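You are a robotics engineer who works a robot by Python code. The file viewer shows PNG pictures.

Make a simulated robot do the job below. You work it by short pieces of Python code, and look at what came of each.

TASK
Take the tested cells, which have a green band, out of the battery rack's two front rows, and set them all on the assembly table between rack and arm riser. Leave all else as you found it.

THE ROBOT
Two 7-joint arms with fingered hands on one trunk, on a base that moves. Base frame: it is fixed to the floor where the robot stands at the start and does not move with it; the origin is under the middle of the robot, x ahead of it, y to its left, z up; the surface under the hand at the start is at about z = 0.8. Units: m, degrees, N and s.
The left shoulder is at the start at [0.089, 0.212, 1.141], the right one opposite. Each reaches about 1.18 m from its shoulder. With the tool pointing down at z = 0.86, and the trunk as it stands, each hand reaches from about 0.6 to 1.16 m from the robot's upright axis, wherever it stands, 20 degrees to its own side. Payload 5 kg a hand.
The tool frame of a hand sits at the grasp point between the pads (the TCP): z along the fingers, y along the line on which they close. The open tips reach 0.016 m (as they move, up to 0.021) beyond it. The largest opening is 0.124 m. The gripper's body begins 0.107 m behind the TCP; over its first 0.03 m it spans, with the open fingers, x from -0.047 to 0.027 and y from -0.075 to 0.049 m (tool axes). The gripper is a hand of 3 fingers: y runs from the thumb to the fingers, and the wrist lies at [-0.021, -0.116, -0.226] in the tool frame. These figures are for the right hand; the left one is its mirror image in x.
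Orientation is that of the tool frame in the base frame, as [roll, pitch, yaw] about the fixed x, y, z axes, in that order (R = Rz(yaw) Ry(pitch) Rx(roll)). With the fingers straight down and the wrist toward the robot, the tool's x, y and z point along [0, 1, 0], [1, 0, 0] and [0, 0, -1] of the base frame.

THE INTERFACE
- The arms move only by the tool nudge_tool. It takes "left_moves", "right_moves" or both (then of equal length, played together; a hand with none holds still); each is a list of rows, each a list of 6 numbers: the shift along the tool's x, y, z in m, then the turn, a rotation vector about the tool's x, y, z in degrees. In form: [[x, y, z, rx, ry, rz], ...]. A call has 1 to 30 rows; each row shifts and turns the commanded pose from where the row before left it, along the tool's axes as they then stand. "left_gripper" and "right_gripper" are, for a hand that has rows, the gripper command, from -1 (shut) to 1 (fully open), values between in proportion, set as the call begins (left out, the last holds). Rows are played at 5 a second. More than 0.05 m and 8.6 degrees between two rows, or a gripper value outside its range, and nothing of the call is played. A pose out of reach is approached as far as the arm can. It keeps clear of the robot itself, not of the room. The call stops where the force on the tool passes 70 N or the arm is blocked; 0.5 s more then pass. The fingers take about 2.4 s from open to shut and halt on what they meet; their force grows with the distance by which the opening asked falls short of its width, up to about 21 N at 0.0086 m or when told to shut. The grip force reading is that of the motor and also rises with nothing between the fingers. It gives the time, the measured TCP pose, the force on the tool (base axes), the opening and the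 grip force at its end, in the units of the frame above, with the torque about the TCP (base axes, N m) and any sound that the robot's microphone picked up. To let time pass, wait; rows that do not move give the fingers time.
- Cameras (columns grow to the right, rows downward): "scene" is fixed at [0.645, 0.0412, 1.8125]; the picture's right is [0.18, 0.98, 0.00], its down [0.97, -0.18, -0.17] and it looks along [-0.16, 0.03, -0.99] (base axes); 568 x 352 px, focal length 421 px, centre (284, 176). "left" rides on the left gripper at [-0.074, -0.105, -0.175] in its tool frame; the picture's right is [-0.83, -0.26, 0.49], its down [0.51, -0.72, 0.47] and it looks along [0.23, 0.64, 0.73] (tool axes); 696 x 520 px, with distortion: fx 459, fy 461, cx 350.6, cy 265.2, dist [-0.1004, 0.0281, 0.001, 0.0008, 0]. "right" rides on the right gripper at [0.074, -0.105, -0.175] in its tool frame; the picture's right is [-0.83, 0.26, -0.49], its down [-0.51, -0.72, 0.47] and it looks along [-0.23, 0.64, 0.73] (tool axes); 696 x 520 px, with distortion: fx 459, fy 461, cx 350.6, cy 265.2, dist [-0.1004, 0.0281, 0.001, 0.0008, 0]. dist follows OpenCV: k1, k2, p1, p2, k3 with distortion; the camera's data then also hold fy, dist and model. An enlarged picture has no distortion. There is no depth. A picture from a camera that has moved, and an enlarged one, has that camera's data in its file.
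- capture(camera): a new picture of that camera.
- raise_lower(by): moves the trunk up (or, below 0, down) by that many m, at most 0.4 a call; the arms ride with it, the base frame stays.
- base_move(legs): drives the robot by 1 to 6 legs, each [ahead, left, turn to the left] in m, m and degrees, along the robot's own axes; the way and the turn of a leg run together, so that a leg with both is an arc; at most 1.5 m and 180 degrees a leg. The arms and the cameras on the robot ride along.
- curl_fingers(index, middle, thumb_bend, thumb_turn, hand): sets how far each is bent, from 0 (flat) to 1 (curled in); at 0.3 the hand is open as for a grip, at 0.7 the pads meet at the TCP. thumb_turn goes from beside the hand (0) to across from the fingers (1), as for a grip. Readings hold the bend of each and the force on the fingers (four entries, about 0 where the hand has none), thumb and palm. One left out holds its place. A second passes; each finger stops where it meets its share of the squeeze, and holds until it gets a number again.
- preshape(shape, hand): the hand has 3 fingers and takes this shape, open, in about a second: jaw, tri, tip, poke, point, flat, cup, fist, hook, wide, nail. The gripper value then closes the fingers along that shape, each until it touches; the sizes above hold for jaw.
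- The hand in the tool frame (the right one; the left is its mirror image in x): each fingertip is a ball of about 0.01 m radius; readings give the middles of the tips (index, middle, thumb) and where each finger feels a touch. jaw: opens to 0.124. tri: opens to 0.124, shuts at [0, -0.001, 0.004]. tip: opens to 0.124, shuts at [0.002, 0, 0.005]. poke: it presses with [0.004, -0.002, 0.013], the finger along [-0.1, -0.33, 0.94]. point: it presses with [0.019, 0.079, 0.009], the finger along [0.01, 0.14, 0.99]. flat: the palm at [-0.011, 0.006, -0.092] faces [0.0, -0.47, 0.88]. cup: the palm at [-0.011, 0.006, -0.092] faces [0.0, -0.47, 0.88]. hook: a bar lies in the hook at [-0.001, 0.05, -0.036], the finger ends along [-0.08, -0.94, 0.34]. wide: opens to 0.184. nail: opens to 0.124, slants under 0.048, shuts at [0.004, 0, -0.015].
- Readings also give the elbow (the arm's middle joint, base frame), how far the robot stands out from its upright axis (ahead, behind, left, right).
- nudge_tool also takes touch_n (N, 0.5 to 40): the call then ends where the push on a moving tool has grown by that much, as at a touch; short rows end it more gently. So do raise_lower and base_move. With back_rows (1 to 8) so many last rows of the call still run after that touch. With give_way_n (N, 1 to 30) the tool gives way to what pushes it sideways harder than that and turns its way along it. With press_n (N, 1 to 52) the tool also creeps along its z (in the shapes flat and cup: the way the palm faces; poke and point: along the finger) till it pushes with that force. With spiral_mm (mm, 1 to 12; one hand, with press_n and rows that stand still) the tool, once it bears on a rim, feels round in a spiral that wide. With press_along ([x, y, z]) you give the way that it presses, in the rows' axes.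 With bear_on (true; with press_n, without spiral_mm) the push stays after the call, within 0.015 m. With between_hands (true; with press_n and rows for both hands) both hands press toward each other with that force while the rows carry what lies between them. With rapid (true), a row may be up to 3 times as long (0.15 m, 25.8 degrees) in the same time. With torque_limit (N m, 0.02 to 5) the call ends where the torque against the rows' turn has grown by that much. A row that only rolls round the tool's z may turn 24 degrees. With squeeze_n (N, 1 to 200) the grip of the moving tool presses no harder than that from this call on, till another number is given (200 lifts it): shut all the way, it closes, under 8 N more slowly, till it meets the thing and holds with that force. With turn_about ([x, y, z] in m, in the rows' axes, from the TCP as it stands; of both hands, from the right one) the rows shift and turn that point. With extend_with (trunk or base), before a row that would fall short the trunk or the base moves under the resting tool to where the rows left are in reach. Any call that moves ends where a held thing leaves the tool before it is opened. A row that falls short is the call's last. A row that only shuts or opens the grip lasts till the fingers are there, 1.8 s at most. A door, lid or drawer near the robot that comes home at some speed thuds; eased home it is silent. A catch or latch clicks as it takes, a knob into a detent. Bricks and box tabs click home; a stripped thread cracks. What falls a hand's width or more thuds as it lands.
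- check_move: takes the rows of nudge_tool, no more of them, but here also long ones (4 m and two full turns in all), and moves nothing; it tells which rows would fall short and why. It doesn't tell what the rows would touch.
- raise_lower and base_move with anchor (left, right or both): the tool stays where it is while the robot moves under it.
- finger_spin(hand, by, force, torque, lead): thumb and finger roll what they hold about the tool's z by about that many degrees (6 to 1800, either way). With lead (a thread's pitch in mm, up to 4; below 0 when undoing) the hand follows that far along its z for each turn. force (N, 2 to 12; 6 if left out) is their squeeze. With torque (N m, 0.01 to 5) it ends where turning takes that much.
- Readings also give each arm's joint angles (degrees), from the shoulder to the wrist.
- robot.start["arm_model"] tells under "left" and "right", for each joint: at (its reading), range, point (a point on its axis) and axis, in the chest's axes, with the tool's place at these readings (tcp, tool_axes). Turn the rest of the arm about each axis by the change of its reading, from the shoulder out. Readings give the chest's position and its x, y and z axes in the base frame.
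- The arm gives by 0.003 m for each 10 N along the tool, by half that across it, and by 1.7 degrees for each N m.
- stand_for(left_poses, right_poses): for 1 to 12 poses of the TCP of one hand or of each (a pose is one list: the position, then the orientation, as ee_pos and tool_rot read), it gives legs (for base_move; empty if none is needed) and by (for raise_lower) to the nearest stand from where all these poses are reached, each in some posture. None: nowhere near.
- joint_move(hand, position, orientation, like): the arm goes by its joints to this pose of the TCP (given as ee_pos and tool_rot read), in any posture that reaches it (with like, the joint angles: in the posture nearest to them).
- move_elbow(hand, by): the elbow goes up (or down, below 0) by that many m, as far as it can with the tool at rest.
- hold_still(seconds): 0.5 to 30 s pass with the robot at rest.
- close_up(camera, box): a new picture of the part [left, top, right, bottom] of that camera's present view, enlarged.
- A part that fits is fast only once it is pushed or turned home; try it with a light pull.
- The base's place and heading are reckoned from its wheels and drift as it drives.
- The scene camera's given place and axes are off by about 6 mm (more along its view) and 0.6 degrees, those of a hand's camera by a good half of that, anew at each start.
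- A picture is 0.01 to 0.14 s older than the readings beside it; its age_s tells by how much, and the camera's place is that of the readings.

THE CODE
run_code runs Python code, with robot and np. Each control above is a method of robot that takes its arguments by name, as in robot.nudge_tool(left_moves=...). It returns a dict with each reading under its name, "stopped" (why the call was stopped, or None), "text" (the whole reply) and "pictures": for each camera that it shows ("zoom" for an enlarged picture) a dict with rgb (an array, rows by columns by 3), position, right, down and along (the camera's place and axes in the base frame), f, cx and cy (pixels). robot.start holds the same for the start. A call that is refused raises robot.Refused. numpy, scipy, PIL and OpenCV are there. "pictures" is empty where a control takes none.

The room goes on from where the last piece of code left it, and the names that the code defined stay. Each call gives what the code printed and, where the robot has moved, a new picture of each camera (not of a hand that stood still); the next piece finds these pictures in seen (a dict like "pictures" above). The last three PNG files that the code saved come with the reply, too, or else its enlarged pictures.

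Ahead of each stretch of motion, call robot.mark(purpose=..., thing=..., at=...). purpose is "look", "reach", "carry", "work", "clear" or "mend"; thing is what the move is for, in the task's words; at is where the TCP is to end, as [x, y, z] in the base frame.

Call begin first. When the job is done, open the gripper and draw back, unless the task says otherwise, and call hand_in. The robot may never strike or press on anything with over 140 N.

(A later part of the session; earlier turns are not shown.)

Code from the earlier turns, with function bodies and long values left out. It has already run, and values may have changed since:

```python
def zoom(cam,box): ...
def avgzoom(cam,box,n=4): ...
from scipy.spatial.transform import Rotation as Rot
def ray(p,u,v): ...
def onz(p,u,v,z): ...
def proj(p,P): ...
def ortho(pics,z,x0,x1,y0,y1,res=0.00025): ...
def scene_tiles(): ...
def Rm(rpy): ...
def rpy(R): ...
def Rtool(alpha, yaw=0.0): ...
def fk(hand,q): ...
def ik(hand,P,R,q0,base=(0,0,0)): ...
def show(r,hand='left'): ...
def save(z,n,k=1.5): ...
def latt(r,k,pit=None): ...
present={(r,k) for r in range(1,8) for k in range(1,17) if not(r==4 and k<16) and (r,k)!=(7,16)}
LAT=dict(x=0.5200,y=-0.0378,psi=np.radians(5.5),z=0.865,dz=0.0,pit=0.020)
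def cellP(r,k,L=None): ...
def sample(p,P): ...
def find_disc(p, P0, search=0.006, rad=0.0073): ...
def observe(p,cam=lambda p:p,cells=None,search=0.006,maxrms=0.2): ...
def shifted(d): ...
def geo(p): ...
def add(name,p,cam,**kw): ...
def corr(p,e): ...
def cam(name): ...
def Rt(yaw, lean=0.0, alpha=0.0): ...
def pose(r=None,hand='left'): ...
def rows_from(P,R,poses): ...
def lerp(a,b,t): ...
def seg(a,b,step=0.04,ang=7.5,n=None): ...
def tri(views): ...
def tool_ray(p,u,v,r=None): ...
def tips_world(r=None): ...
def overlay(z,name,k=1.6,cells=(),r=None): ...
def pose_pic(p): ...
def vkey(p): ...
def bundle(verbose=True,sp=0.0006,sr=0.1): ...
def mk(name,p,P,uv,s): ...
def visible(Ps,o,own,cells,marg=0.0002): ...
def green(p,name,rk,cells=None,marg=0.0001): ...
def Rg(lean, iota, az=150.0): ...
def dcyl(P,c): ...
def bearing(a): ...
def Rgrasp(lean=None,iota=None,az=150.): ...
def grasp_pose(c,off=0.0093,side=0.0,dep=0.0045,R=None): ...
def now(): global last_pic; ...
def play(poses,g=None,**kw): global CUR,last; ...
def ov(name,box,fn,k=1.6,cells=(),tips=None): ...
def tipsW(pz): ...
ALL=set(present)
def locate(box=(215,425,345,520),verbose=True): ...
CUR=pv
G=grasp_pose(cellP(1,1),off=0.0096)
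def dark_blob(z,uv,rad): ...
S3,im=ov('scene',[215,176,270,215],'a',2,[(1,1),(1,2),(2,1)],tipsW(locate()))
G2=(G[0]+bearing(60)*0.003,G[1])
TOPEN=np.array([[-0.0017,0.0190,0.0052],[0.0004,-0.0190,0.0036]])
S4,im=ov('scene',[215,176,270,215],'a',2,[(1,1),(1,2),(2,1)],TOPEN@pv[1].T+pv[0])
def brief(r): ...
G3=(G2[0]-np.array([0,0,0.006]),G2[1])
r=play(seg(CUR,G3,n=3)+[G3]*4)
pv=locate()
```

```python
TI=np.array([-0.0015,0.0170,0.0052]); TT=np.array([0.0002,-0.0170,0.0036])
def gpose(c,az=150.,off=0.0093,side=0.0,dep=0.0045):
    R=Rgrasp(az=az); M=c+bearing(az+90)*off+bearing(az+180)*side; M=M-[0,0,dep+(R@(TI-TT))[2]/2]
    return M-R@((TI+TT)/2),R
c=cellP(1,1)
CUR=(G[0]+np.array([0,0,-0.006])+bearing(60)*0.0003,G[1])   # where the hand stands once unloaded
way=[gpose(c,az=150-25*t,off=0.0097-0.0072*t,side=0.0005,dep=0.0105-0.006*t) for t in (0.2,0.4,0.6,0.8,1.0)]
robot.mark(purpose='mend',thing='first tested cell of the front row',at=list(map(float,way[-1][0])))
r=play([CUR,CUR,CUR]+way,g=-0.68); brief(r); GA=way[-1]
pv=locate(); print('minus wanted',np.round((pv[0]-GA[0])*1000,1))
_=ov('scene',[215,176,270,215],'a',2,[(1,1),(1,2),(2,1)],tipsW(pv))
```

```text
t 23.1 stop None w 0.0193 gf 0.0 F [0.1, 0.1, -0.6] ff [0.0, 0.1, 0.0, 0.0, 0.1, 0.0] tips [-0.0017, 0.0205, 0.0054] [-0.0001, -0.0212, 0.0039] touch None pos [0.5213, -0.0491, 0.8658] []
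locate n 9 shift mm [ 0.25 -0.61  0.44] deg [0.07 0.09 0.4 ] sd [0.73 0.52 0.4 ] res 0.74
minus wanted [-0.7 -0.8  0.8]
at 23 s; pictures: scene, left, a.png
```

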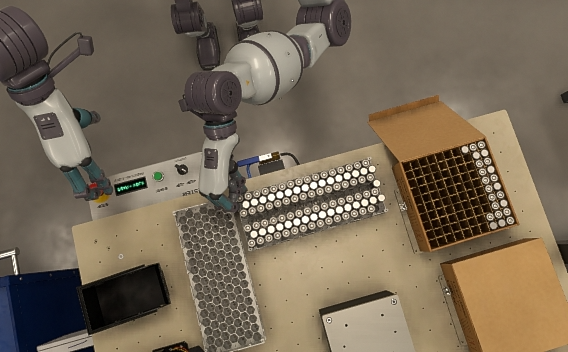

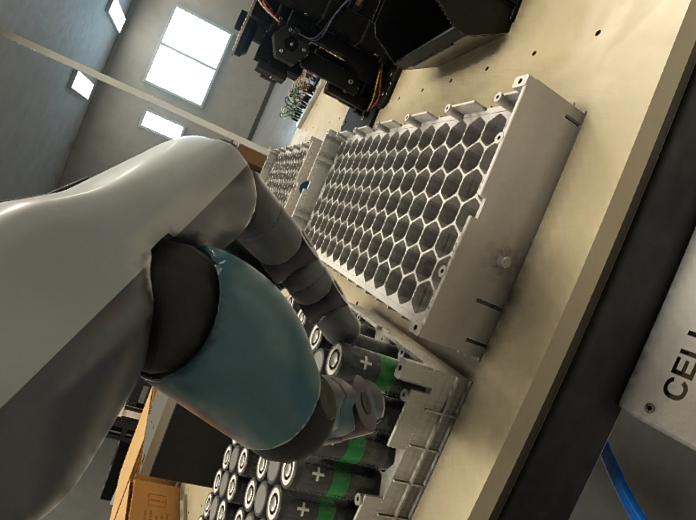

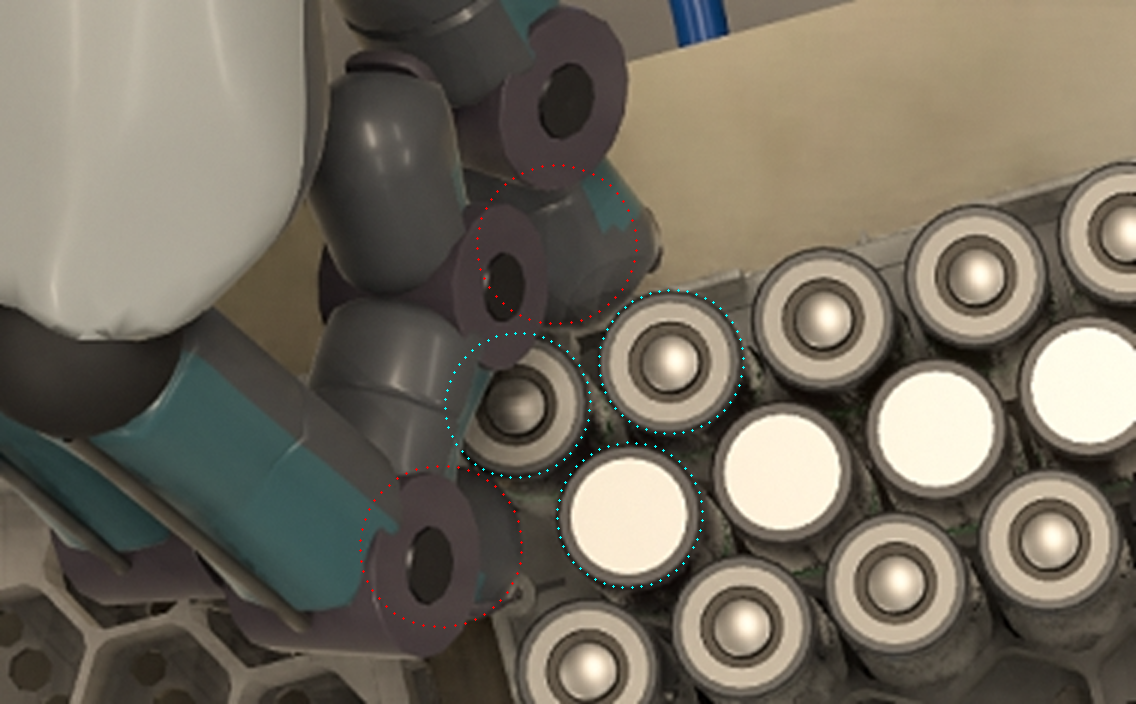

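```python
robot.mark(purpose='reach',thing='first tested cell of the front row',at=list(map(float,GA[0])))
r=play([GA],g=-1,squeeze_n=5); brief(r)
_=ov('scene',[215,176,270,215],'a',2,[(1,1),(1,2),(2,1)],tipsW(pv))
_=ov('left',[280,290,420,440],'b',1.6,[(1,1),(1,2)],tipsW(pv))
if r['left_width']>0.009:
    robot.mark(purpose='carry',thing='first tested cell of the front row',at=[0.745,0.235,0.862])
    r=play(seg(CUR,(GA[0]+[0,0,0.012],GA[1]),n=3)); brief(r)
    present.discard((1,1))
    pv=locate(); print('minus wanted',np.round((pv[0]-CUR[0])*1000,1))
    _=ov('left',[280,290,420,440],'c',1.6,[tuple(cellP(1,1)+[0,0,0.012]),(1,2)],tipsW(pv))
```

```text
t 24.3 stop None w 0.0135 gf 4.8 F [-1.1, 0.0, 0.2] ff [5.1, 0.0, 0.0, 0.1, 5.4, 0.0] tips [-0.0021, 0.0167, 0.0054] [-0.0001, -0.0169, 0.004] touch [[-0.0013, 0.0107, 0.0041], None, [-0.0003, -0.009, 0.0053]] pos [0.5214, -0.0491, 0.8656] []
t 25.4 stop None w 0.0135 gf 5.1 F [-1.2, 0.6, -0.3] ff [5.1, 0.0, 0.1, 0.0, 5.5, 0.1] tips [-0.0021, 0.0167, 0.0054] [-0.0001, -0.0169, 0.004] touch [[-0.0002, 0.0104, 0.0041], None, [-0.0004, -0.0094, 0.0061]] pos [0.5225, -0.0488, 0.8772] []
locate n 11 shift mm [-1.04  0.95 -0.48] deg [-0.    0.03  0.04] sd [0.69 0.49 0.42] res 0.36
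minus wanted [ 0.3  0.1 -0. ]
at 25 s; pictures: scene, left, a.png, b.png, c.png
```

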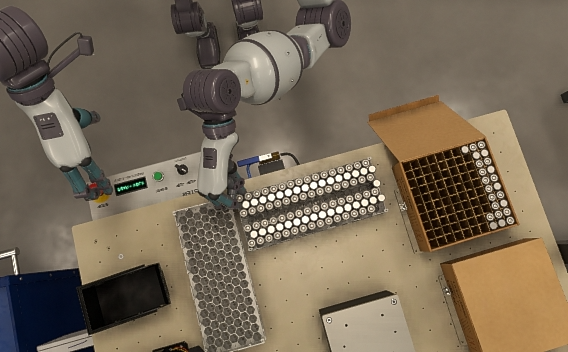

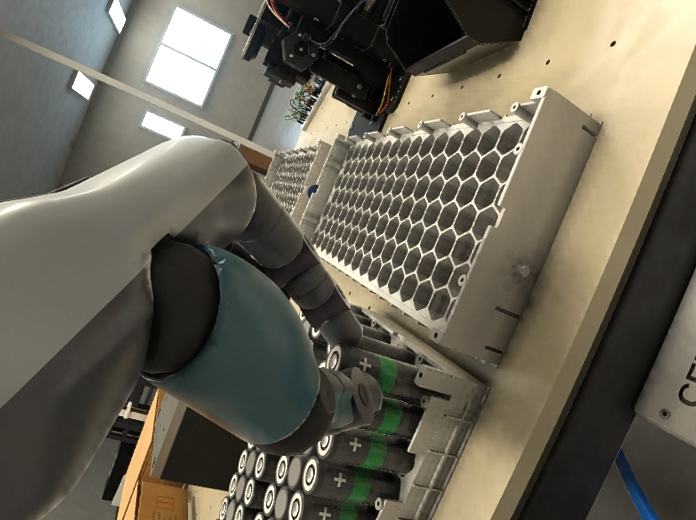

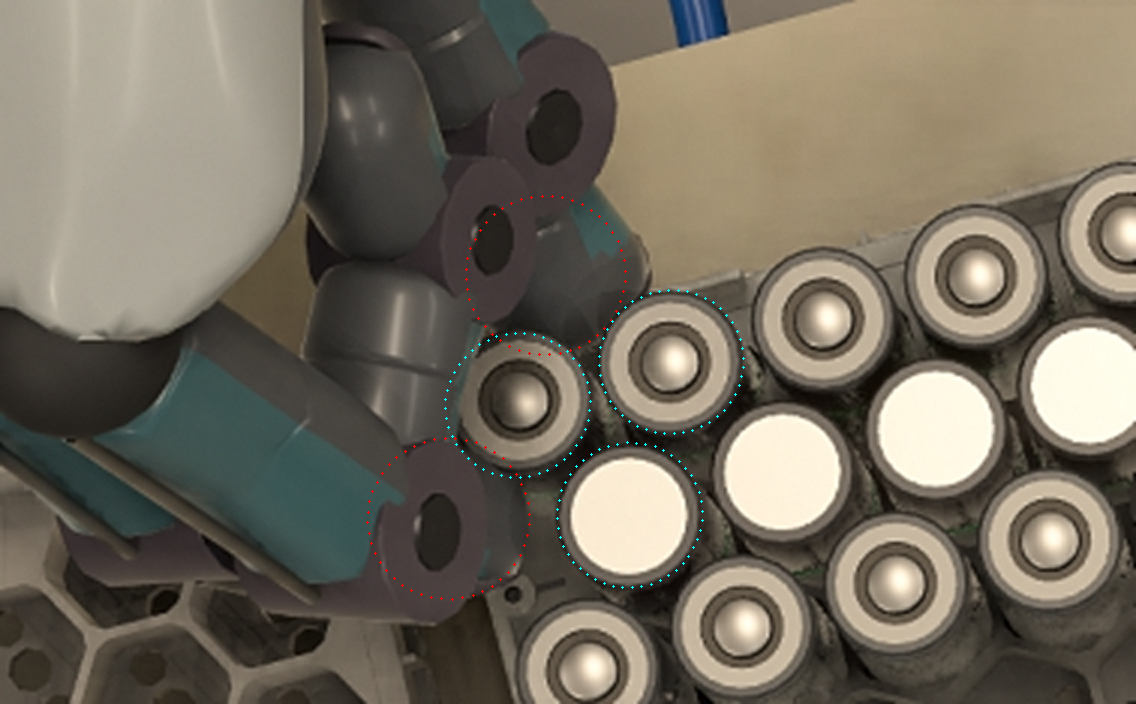

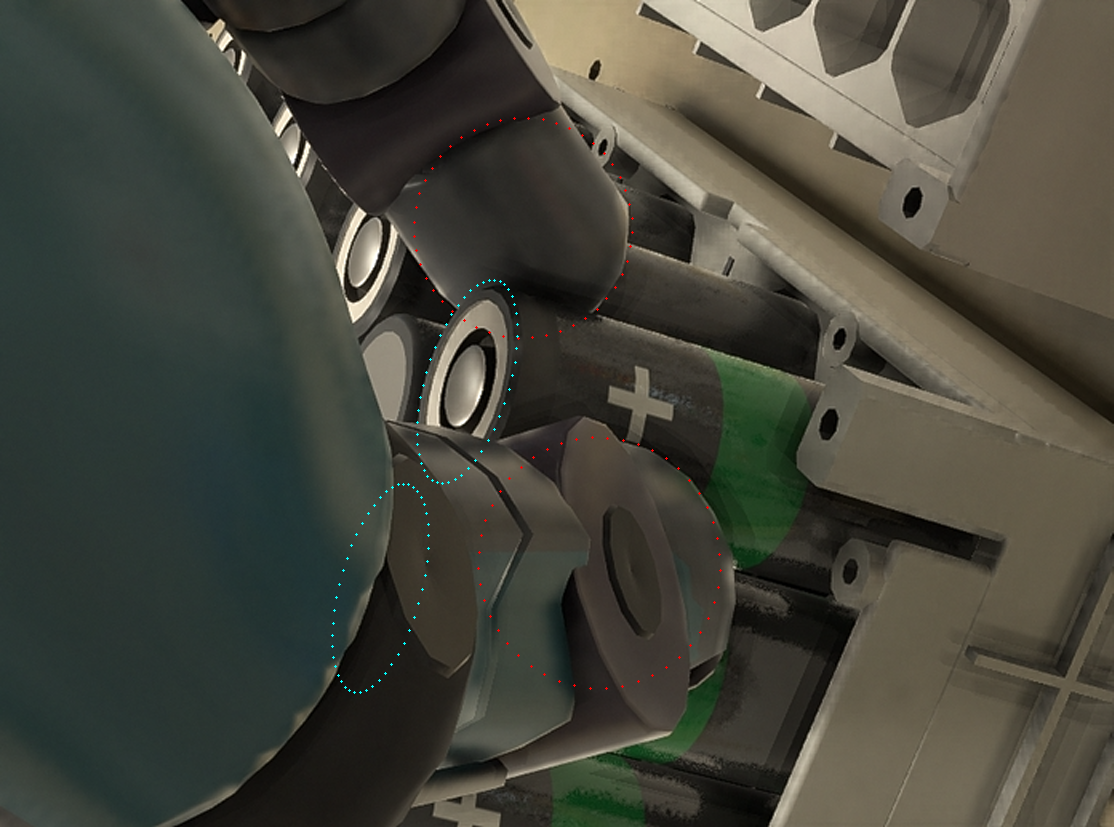

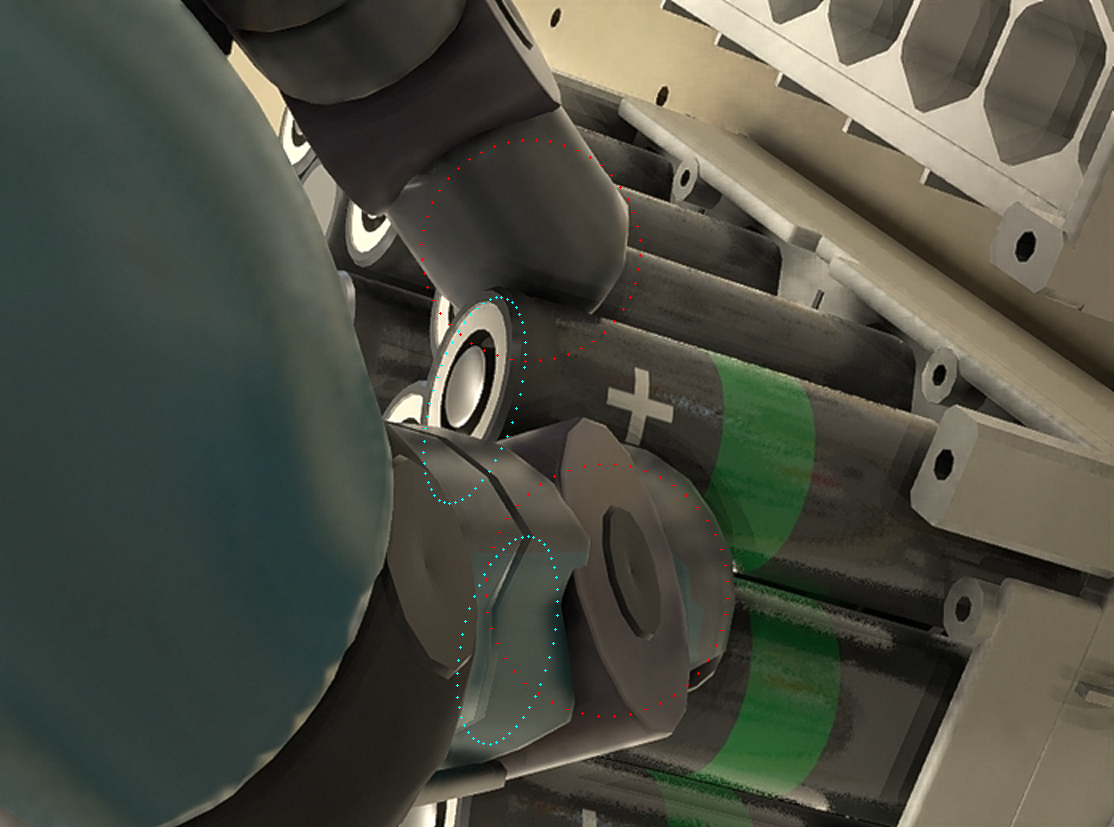

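```python
def rack2base(a,b,z=0.):
    c,s=np.cos(LAT['psi']),np.sin(LAT['psi']); return np.array([LAT['x']+c*a-s*b,LAT['y']+s*a+c*b,z])
def base2rack(P):
    c,s=np.cos(LAT['psi']),np.sin(LAT['psi']); d=np.array(P[:2])-[LAT['x'],LAT['y']]; return np.array([c*d[0]+s*d[1],-s*d[0]+c*d[1]])
SLOTS=[(0.242-0.028*i,0.257-0.028*j) for i in range(4) for j in range(6)]
def smooth(t): return t*t*(3-2*t)
def arc(A,B,up,down,n,over=1):
    # A rises by the steps in up, crosses to above B in n eased rows, sinks by the steps in down; the corners overlap by 'over' rows
    up=np.array(up)/1000; down=np.array(down)/1000
    nu,nd=len(up),len(down); N=nu+n+nd-2*over; zu=np.r_[np.cumsum(up),np.full(N-nu,up.sum())]; zd=np.r_[np.zeros(N-nd),np.cumsum(down)]
    out=[]; dz=B[0][2]+down.sum()-A[0][2]-up.sum()
    for i in range(N):
        t=np.clip((i+1-(nu-over))/n,0,1); t=0.5*smooth(t)+0.5*t
        p,r=lerp(A,B,t); p=p.copy(); p[2]=A[0][2]+zu[i]-zd[i]+dz*t; out.append((p,r))
    return out
def moved_with(Gp,c,cnew,dyaw=0.):
    D=Rot.from_euler('z',dyaw,degrees=True).as_matrix(); return cnew+D@(Gp[0]-c),D@Gp[1]
c=cellP(1,1); top=rack2base(*SLOTS[0],LAT['z']-0.004)
PL=moved_with(GA,c,top,-25); print(PL[0],rpy(PL[1]),rpy(Rgrasp()))
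path=arc(CUR,(PL[0]+[0,0,0.008],PL[1]),[8,14,18,20,14],[14,26,24,12,5],10)
print(len(path)); print(robot.check_move(left_moves=rows_from(*CUR,path))['text'][:300])
robot.mark(purpose='carry',thing='first tested cell of the front row',at=list(map(float,PL[0])))
r=play(path); brief(r); show(r); print(np.round(CUR[0],4))
_=ov('left',[270,290,470,480],'a',1.6)
```

```text
[0.7386617  0.23209667 0.86137338] [164.58292508 -26.87733864  43.74821566] [164.58292508 -26.87733864  43.74821566]
18
every row is in reach
left fingertips at the last pose, as now bent (base frame): [[0.75, 0.216, 0.867], [0.711, 0.233, 0.933], [0.731, 0.244, 0.861]]
t 29.4 stop None w 0.0135 gf 5.2 F [-0.7, -0.5, -0.6] ff [4.8, 0.0, 0.0, 0.1, 4.9, 0.0] tips [-0.0021, 0.0167, 0.0054] [-0.0001, -0.0169, 0.004] touch [[-0.0007, 0.0101, 0.0052], None, [0.0009, -0.008, 0.0055]] pos [0.739, 0.2306, 0.868] []
t 29.4 stopped None
  ee_pos [0.739, 0.2306, 0.868]
  tool_rot [164.7, -26.7, 43.9]
  ft_force [-0.7, -0.5, -0.6]
  ft_torque [0.01, -0.01, 0.01]
  width 0.0135
  grasp_force 5.2
  bend [0.65, 1.0, 0.66, 1.0]
  finger forces [4.8, 0.0, 0.0, 0.1, 4.9, 0.0]
  fingertips [[-0.0021, 0.0167, 0.0054], [0.0133, -0.0044, -0.0692], [-0.0001, -0.0169, 0.004]]
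  joint angles [87.2, 26.1, -23.8, 66.4, 54.5, -57.2, -51.7]
  elbow [0.1543, 0.3587, 0.9105]
[0.7387 0.2321 0.8694]
at 29 s; pictures: scene, left, a.png
```

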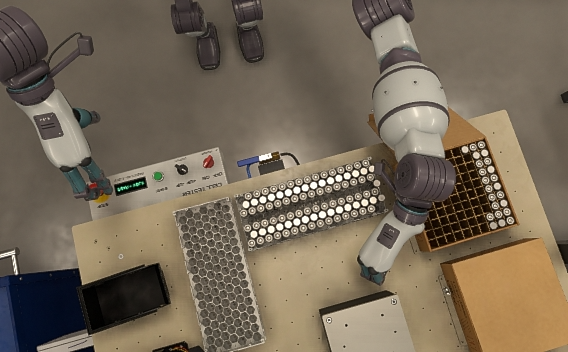

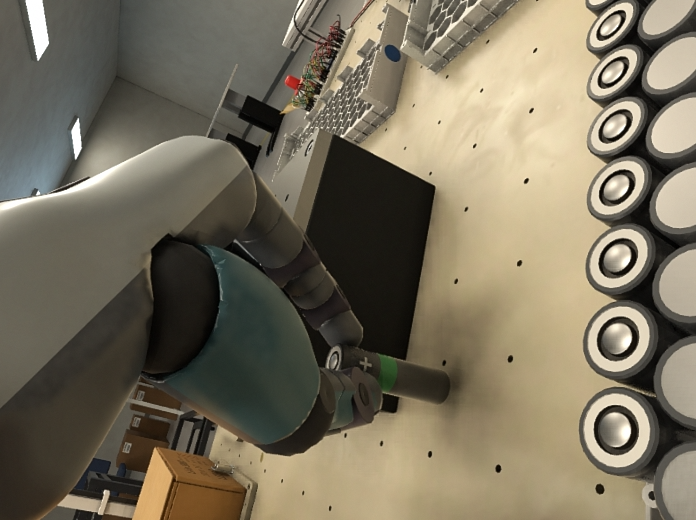

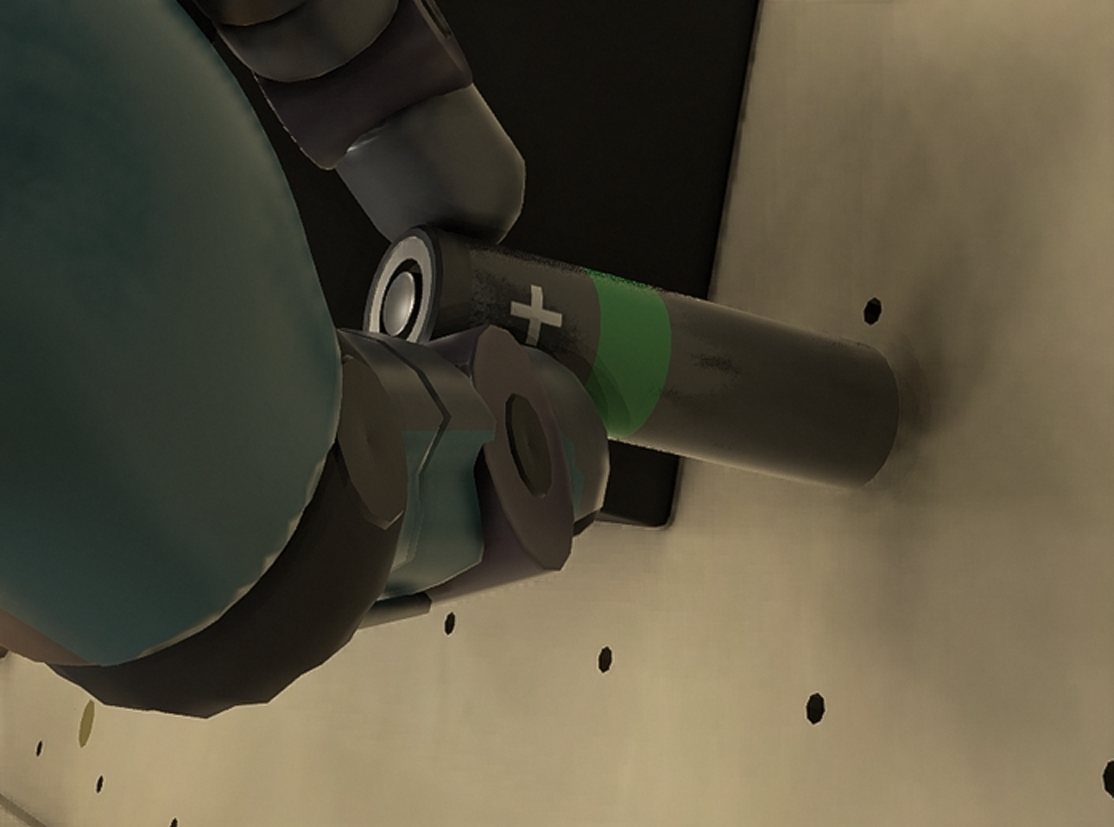

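```python
H0=CUR
r=play(seg(CUR,(CUR[0]-[0,0,0.0135],CUR[1]),n=9),touch_n=2); brief(r); print(r['text'][:400])
pz=now(); print(np.round(pz[0],4))
_=ov('left',[270,290,470,480],'a',1.6)
```

```text
t 31.4 stop stopped in row 8 (left hand): the force on the tool changed by as much as was asked; the commanded pose now lies on the row's line, as far along as the tool got w 0.0135 gf 5.2 F [-0.6, 0.1, 0.2] ff [5.4, 0.0, 0.0, 0.0, 5.1, 0.0] tips [-0.0021, 0.0167, 0.0054] [-0.0001, -0.0169, 0.004] touch [[-0.0009, 0.0095, 0.005], None, [0.0, -0.0077, 0.0062]] pos [0.7382, 0.2294, 0.862] []
time: 31.4
left_ee_pos: [0.7382, 0.2294, 0.862]
left_tool_rot: [164.7, -26.7, 43.9]
left_ft_force: [-0.6, 0.1, 0.2]
left_ft_torque: [0.0, 0.01, 0.02]
left_width: 0.0135
left_grasp_force: 5.2
left_shape: tip
left_bend: [0.64, 1.0, 0.66, 1.0]
left_finger forces: [5.4, 0.0, 0.0, 0.0, 5.1, 0.0]
left_fingertips: [[-0.0021, 0.0167, 0.0054], [0.0133, -0.0044, -0.0692], [-0.0001, -0.0169, 0.004]]
left_tou
[0.74   0.2301 0.8625]
at 31 s; pictures: scene, left, a.png
```

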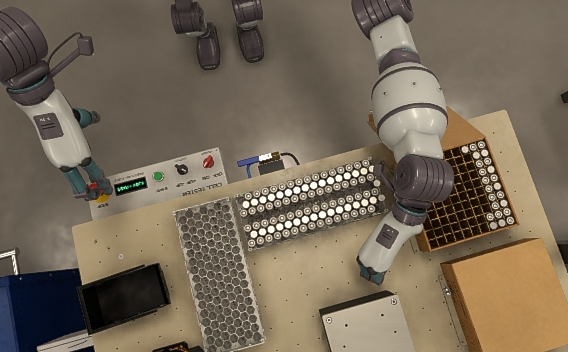

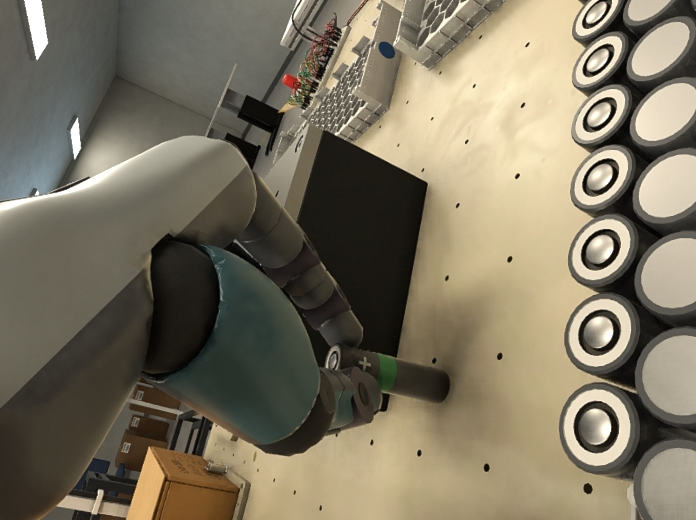

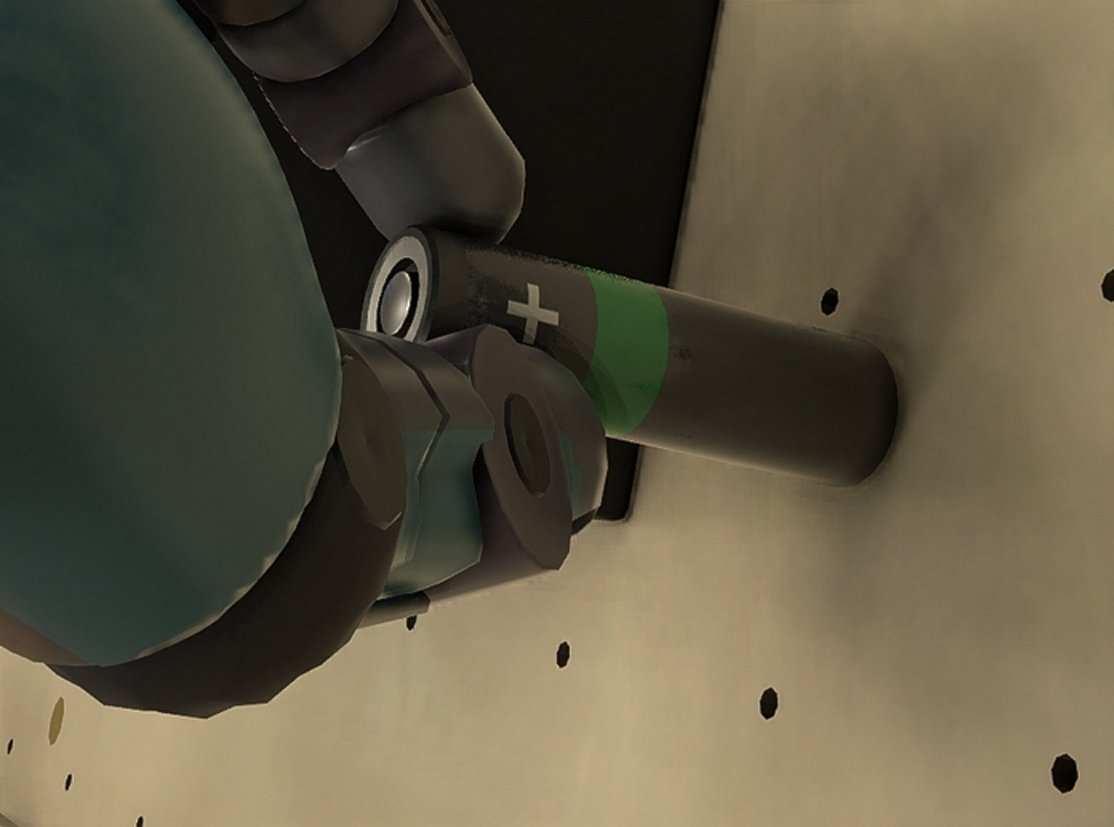

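```python
CUR=(np.array([H0[0][0],H0[0][1],0.8625]),H0[1])
def back_path(A,B,n=9,out=0.010):
    A1=(A[0]+bearing(240)*out*0.4+[0,0,0.002],A[1]); A2=(A[0]+bearing(240)*out+[0,0,0.012],A[1])
    B2=(B[0]+bearing(240)*0.005+[0,0,0.007],B[1]); B1=(B[0]+bearing(240)*0.002+[0,0,0.0015],B[1])
    return [A1,A2]+arc(A2,B2,[16,12,4],[6,14,13],n,over=2)+[B1,B]
robot.mark(purpose='clear',thing='first tested cell of the front row',at=list(map(float,CUR[0]+bearing(240)*0.01+[0,0,0.012])))
PRE=gpose(cellP(1,2),off=0.0145); path=back_path(CUR,PRE)
for p,R in path: print(np.round(base2rack(p)*1000),round(p[2]*1000))
r=play([CUR]+path[:2],g=-0.68); brief(r)
_=ov('left',[270,290,470,480],'b',1.6)
robot.mark(purpose='reach',thing='second tested cell of the front row',at=list(map(float,gpose(cellP(1,2),off=0.006)[0])))
r=play(path[2:],g=-0.735); brief(r)
pv=locate(); print('minus wanted',np.round((pv[0]-PRE[0])*1000,1),np.round(rpy(pv[1])-rpy(PRE[1]),2))
S5,_=ov('scene',[220,176,275,215],'a',2,[(1,2),(1,3),(2,1)],TOPEN@pv[1].T+pv[0])
```

```text
[234. 254.] 864
[229. 251.] 874
[229. 251.] 891
[211. 234.] 902
[186. 209.] 906
[156. 180.] 906
[122. 147.] 906
[ 88. 114.] 906
[55. 82.] 906
[25. 52.] 906
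[-1. 28.] 899
[-19.  10.] 885
[-19.  10.] 872
[-16.  12.] 867
[-14.  13.] 865
t 33.2 stop None w 0.0182 gf 0.0 F [0.4, -0.1, 0.3] ff [0.1, 0.1, 0.0, 0.0, 0.0, 0.0] tips [-0.0023, 0.0208, 0.0049] [0.0009, -0.02, 0.0044] touch None pos [0.7319, 0.2233, 0.8719] []
t 36.2 stop None w 0.0161 gf 0.0 F [0.1, -0.3, -0.2] ff [0.0, 0.0, 0.1, 0.0, 0.0, 0.0] tips [-0.0019, 0.0172, 0.0059] [-0.0003, -0.0197, 0.004] touch None pos [0.511, -0.0363, 0.8637] []
locate n 7 shift mm [-0.65 -0.22 -0.49] deg [ 0.04  0.04 -0.07] sd [0.95 0.21 0.42] res 0.6
minus wanted [ 0.6 -0.5 -2.2] [ 0.28  0.06 -0.27]
at 36 s; pictures: scene, left, b.png, a.png
```

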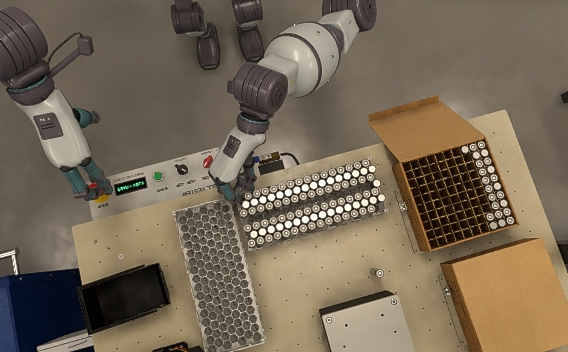

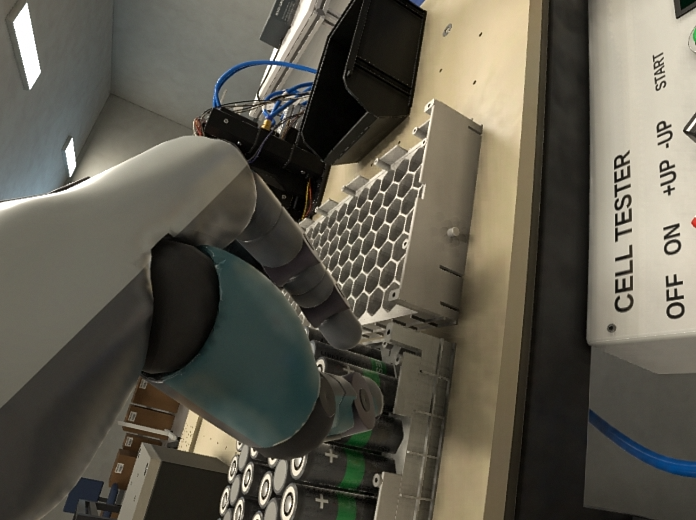

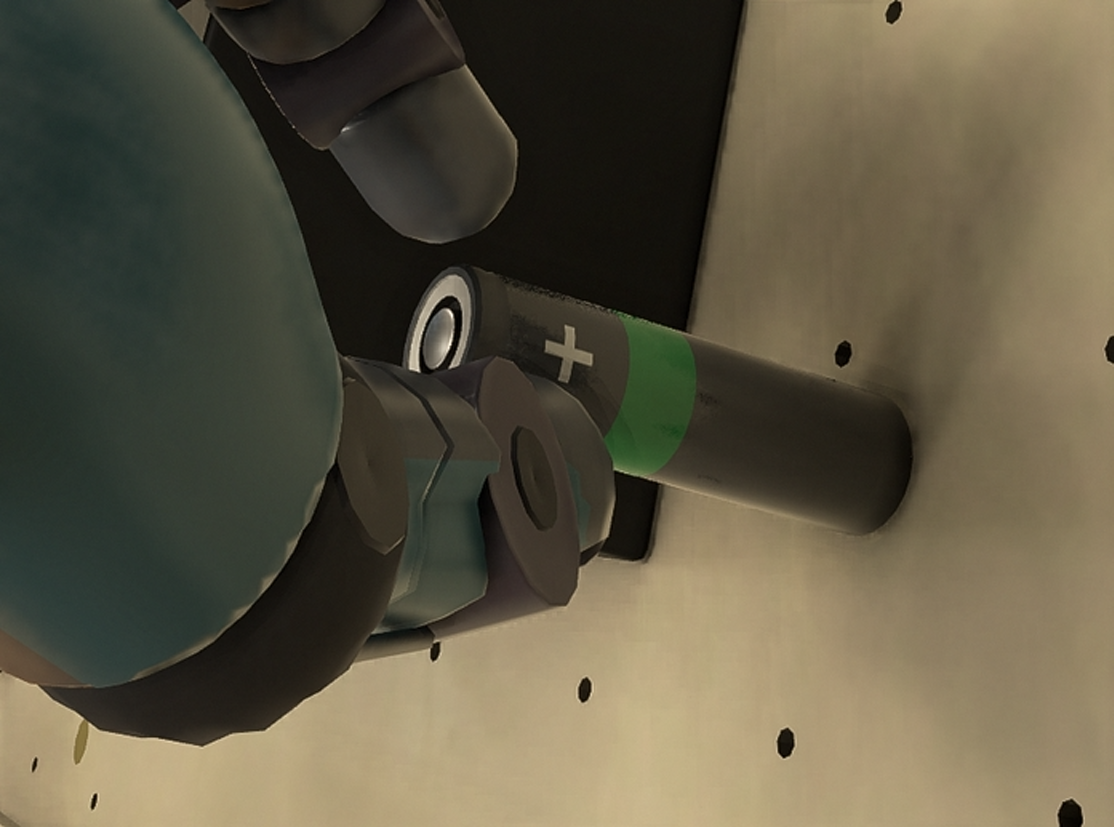

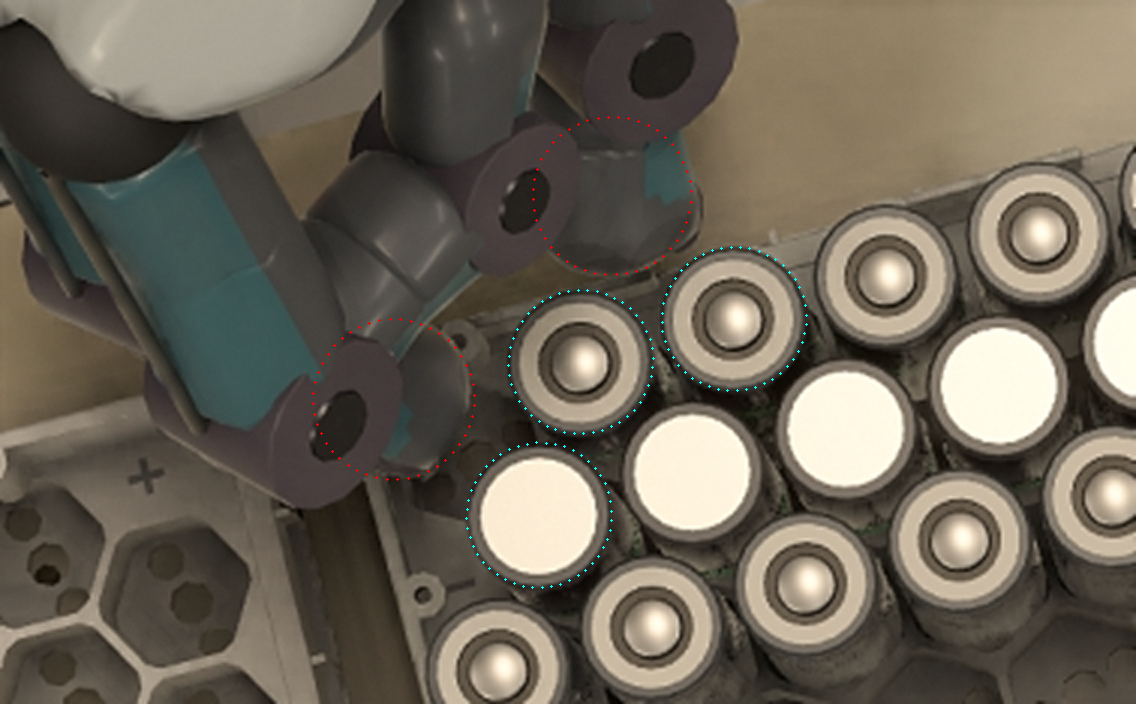

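```python
def scene_at(rk,fn=None,k=2,tips=None,w=(27,20)):
    uv=proj(cam('scene')(seen['scene']),cellP(*rk))[0]; box=[int(uv[0]-w[0]),int(uv[1]-w[1]),int(uv[0]+w[0]),int(uv[1]+w[1])]
    near=[c for c in ALL if np.linalg.norm(cellP(*c)-cellP(*rk))<0.036 and c in present]
    z,im=ov('scene',box,fn,k,near,tips); out={}
    for o in observe(z,cam('scene'),cells=near,search=0.004,maxrms=0.3): out[o[0]]=(round(o[2]@bearing(60)*1000,1),round(o[2]@bearing(150)*1000,1))
    return z,{k:(float(v[0]),float(v[1])) for k,v in out.items()}
print(scene_at((1,2))[1])
CUR=(CUR[0]+[0.0003,-0.0005,-0.0016],CUR[1])
W=gpose(cellP(1,2),off=0.0045)
r=play(seg(CUR,W,n=4)+[W]*2); brief(r); print(r.get('left_mean force'))
pv=locate(); d=pv[0]-W[0]; print('minus wanted: in,lat,z',np.round(np.array([d@bearing(60),d@bearing(150),d[2]])*1000,1))
print(scene_at((1,2),'a',tips=tipsW(pv))[1])
```

```text
{(1, 2): (0.3, 0.2), (1, 3): (0.3, 0.2), (2, 1): (0.2, 0.0), (2, 2): (-0.1, -0.0), (2, 3): (0.3, -0.0), (3, 2): (0.2, 0.2)}
t 37.9 stop None w 0.0169 gf 0.0 F [-5.4, -3.7, -0.6] ff [2.3, 0.1, 0.0, 0.0, 4.2, 0.1] tips [-0.0019, 0.0172, 0.0059] [-0.0023, -0.0202, 0.0031] touch [[0.0048, 0.0197, 0.0156], None, [0.0056, -0.0213, 0.0146]] pos [0.5162, -0.0298, 0.8656] []
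[-4.96, -3.79, 0.36]
locate n 6 shift mm [-0.46  0.7  -0.28] deg [ 0.02  0.05 -0.14] sd [0.87 0.2  0.42] res 0.46
minus wanted: in,lat,z [-3.5 -1.   0.7]
{(1, 2): (0.3, 0.2), (1, 3): (2.2, 1.0), (2, 1): (2.1, 0.1), (2, 2): (0.2, -0.1), (2, 3): (0.7, 0.1), (3, 2): (0.5, 0.0)}
at 38 s; pictures: scene, left, a.png
```

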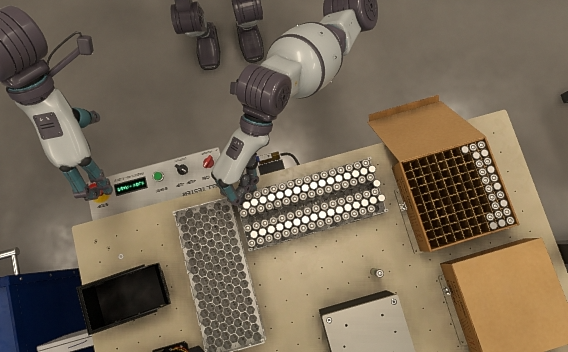

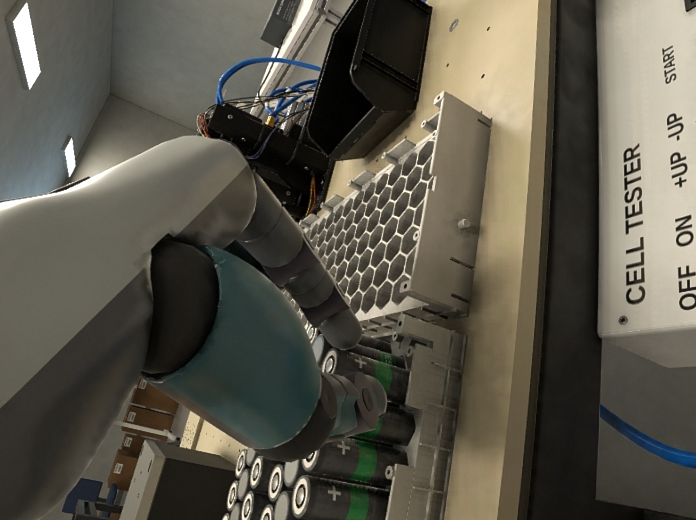

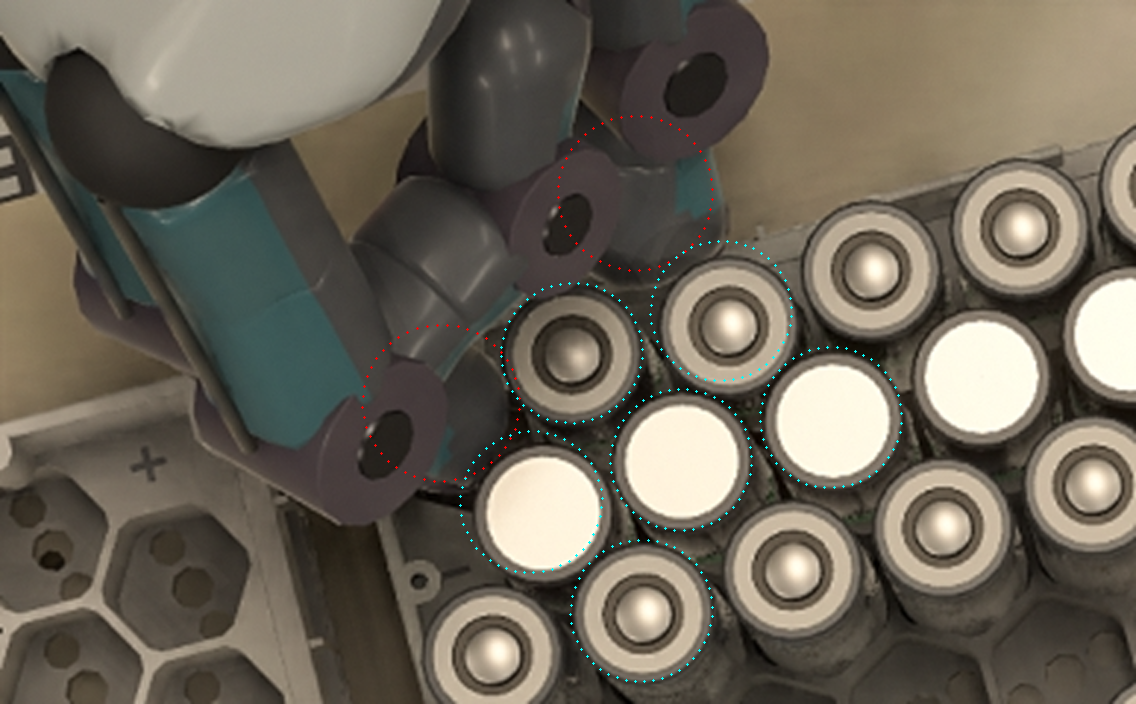

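```python
LEAN,IOTA=2.,3.
DEP=0.0018
PRE=gpose(cellP(1,2),off=0.0125,dep=DEP)
A1=(gpose(cellP(1,2),off=0.014,dep=0.004)[0],CUR[1])
robot.mark(purpose='mend',thing='second tested cell of the front row',at=list(map(float,PRE[0])))
r=play([A1]+seg(A1,PRE,n=5)); brief(r); show(r)
def rel(pv,W):
    d=pv[0]-W[0]; e=np.degrees(Rot.from_matrix(pv[1]@W[1].T).as_rotvec())
    return np.round(np.array([d@bearing(60),d@bearing(150),d[2]])*1000,1),np.round([e@bearing(60),e@bearing(150),e[2]],2)
_=ov('left',[130,280,450,520],'b',1.6,[(1,2),(1,3),(1,4),(2,1)])
pv=locate((150,400,420,520)); print('minus wanted: in,lat,z',rel(pv,PRE))
print(scene_at((1,2),'a',tips=TOPEN@pv[1].T+pv[0])[1])
```

```text
t 39.8 stop None w 0.0158 gf 0.1 F [-1.3, 0.2, -1.3] ff [0.0, 0.0, 0.1, 0.0, 0.0, 0.0] tips [-0.0019, 0.0172, 0.0059] [0.0, -0.0193, 0.0028] touch None pos [0.5134, -0.0324, 0.8699] []
t 39.8 stopped None
  ee_pos [0.5134, -0.0324, 0.8699]
  tool_rot [174.2, -1.7, 37.9]
  ft_force [-1.3, 0.2, -1.3]
  ft_torque [-0.04, 0.01, -0.01]
  width 0.0158
  grasp_force 0.1
  bend [0.63, 0.93, 0.65, 1.0]
  finger forces [0.0, 0.0, 0.1, 0.0, 0.0, 0.0]
  fingertips [[-0.0019, 0.0172, 0.0059], [0.0116, -0.0052, -0.0571], [0.0, -0.0193, 0.0028]]
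  joint angles [78.4, 17.2, -27.7, 97.1, 49.2, -85.4, -13.0]
  elbow [0.1328, 0.2846, 0.8336]
locate n 9 shift mm [-0.55  0.28 -0.23] deg [ 0.03 -0.03 -0.11] sd [0.43 0.11 0.49] res 0.43
minus wanted: in,lat,z (array([-1.1, -0.1, -0.3]), array([ 0.14,  0.12, -0.31]))
{(2, 2): (0.2, -0.0), (2, 3): (0.2, -0.1), (3, 2): (0.2, 0.1)}
at 40 s; pictures: scene, left, b.png, a.png
```

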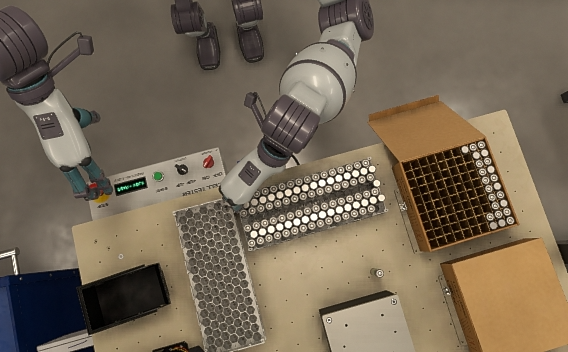

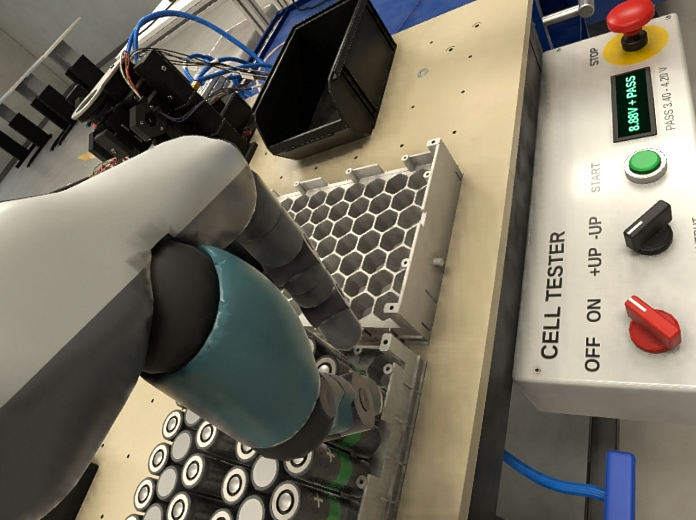

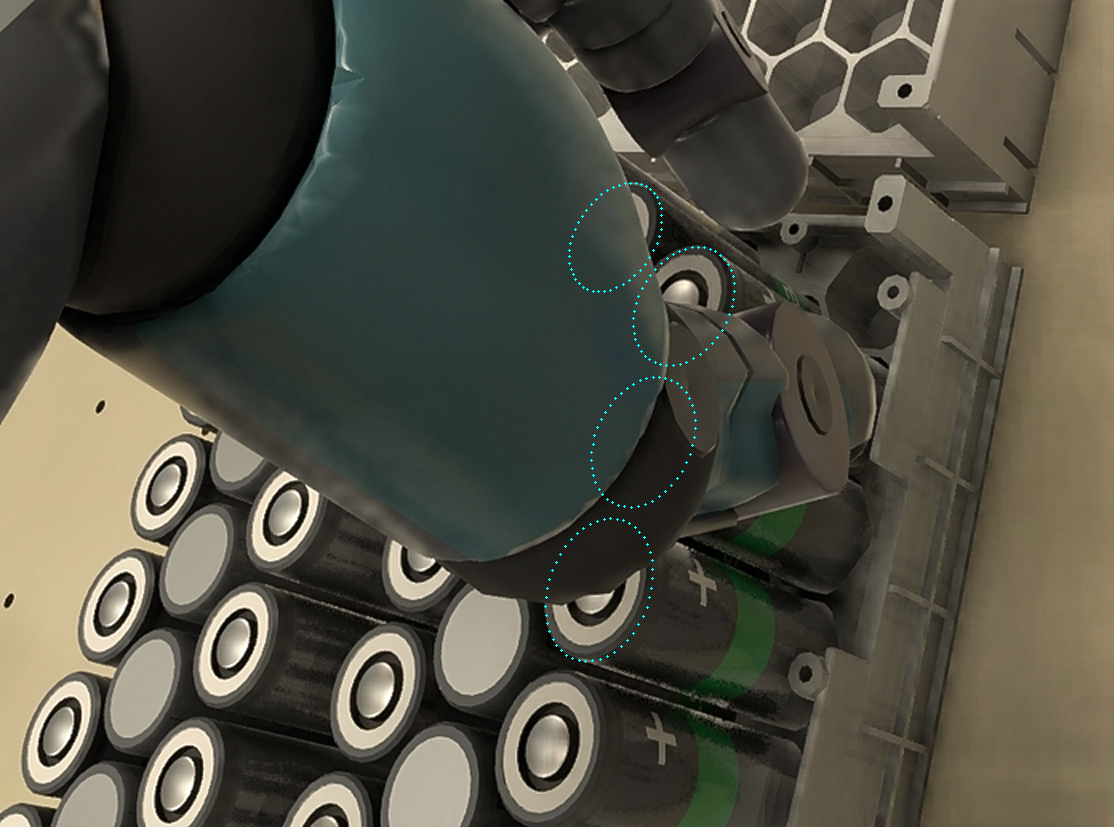

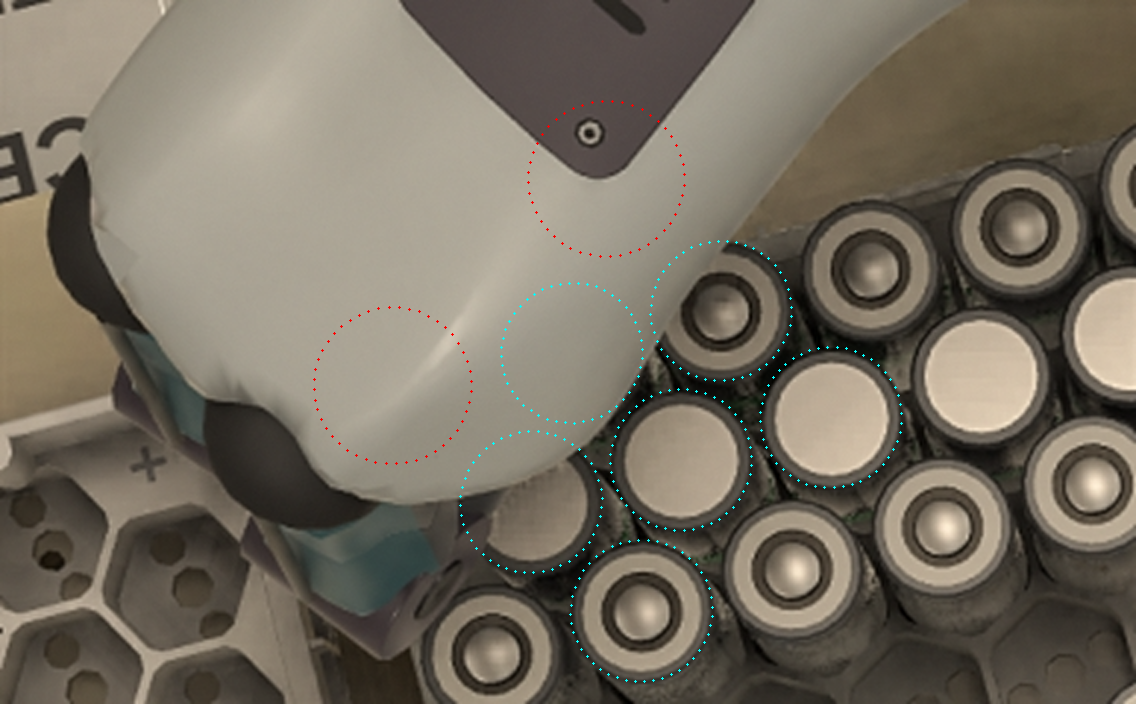

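```python
LBOX=(150,400,420,520)
W=gpose(cellP(1,2),off=0.0015,dep=DEP)
r=play(seg(CUR,W,n=4)+[W]*2); brief(r); print(r.get('left_mean force'))
pv=locate(LBOX); print('minus wanted: in,lat,z',rel(pv,W))
_=ov('left',[280,300,400,420],'b',1.6,[(1,2),(1,3),(2,1)],TOPEN@pv[1].T+pv[0])
print(scene_at((1,2),'a',tips=TOPEN@pv[1].T+pv[0])[1])
```

```text
t 41.0 stop None w 0.0158 gf 0.1 F [-4.6, -4.8, 0.3] ff [2.4, 0.0, 0.0, 0.1, 3.1, 0.1] tips [-0.0019, 0.0172, 0.0059] [-0.002, -0.0197, 0.0041] touch [[0.006, 0.0177, 0.0059], None, [0.0069, -0.018, 0.0039]] pos [0.5219, -0.0281, 0.871] []
[-3.49, -3.32, 0.32]
locate n 12 shift mm [-1.45 -0.3   0.53] deg [ 0.2   0.01 -0.2 ] sd [0.25 0.07 0.29] res 0.62
minus wanted: in,lat,z (array([-3.4, -1. ,  0.9]), array([ 0.36,  0.07, -0.37]))
{(2, 3): (0.7, 0.2), (3, 2): (0.6, 0.0)}
at 41 s; pictures: scene, left, b.png, a.png
```

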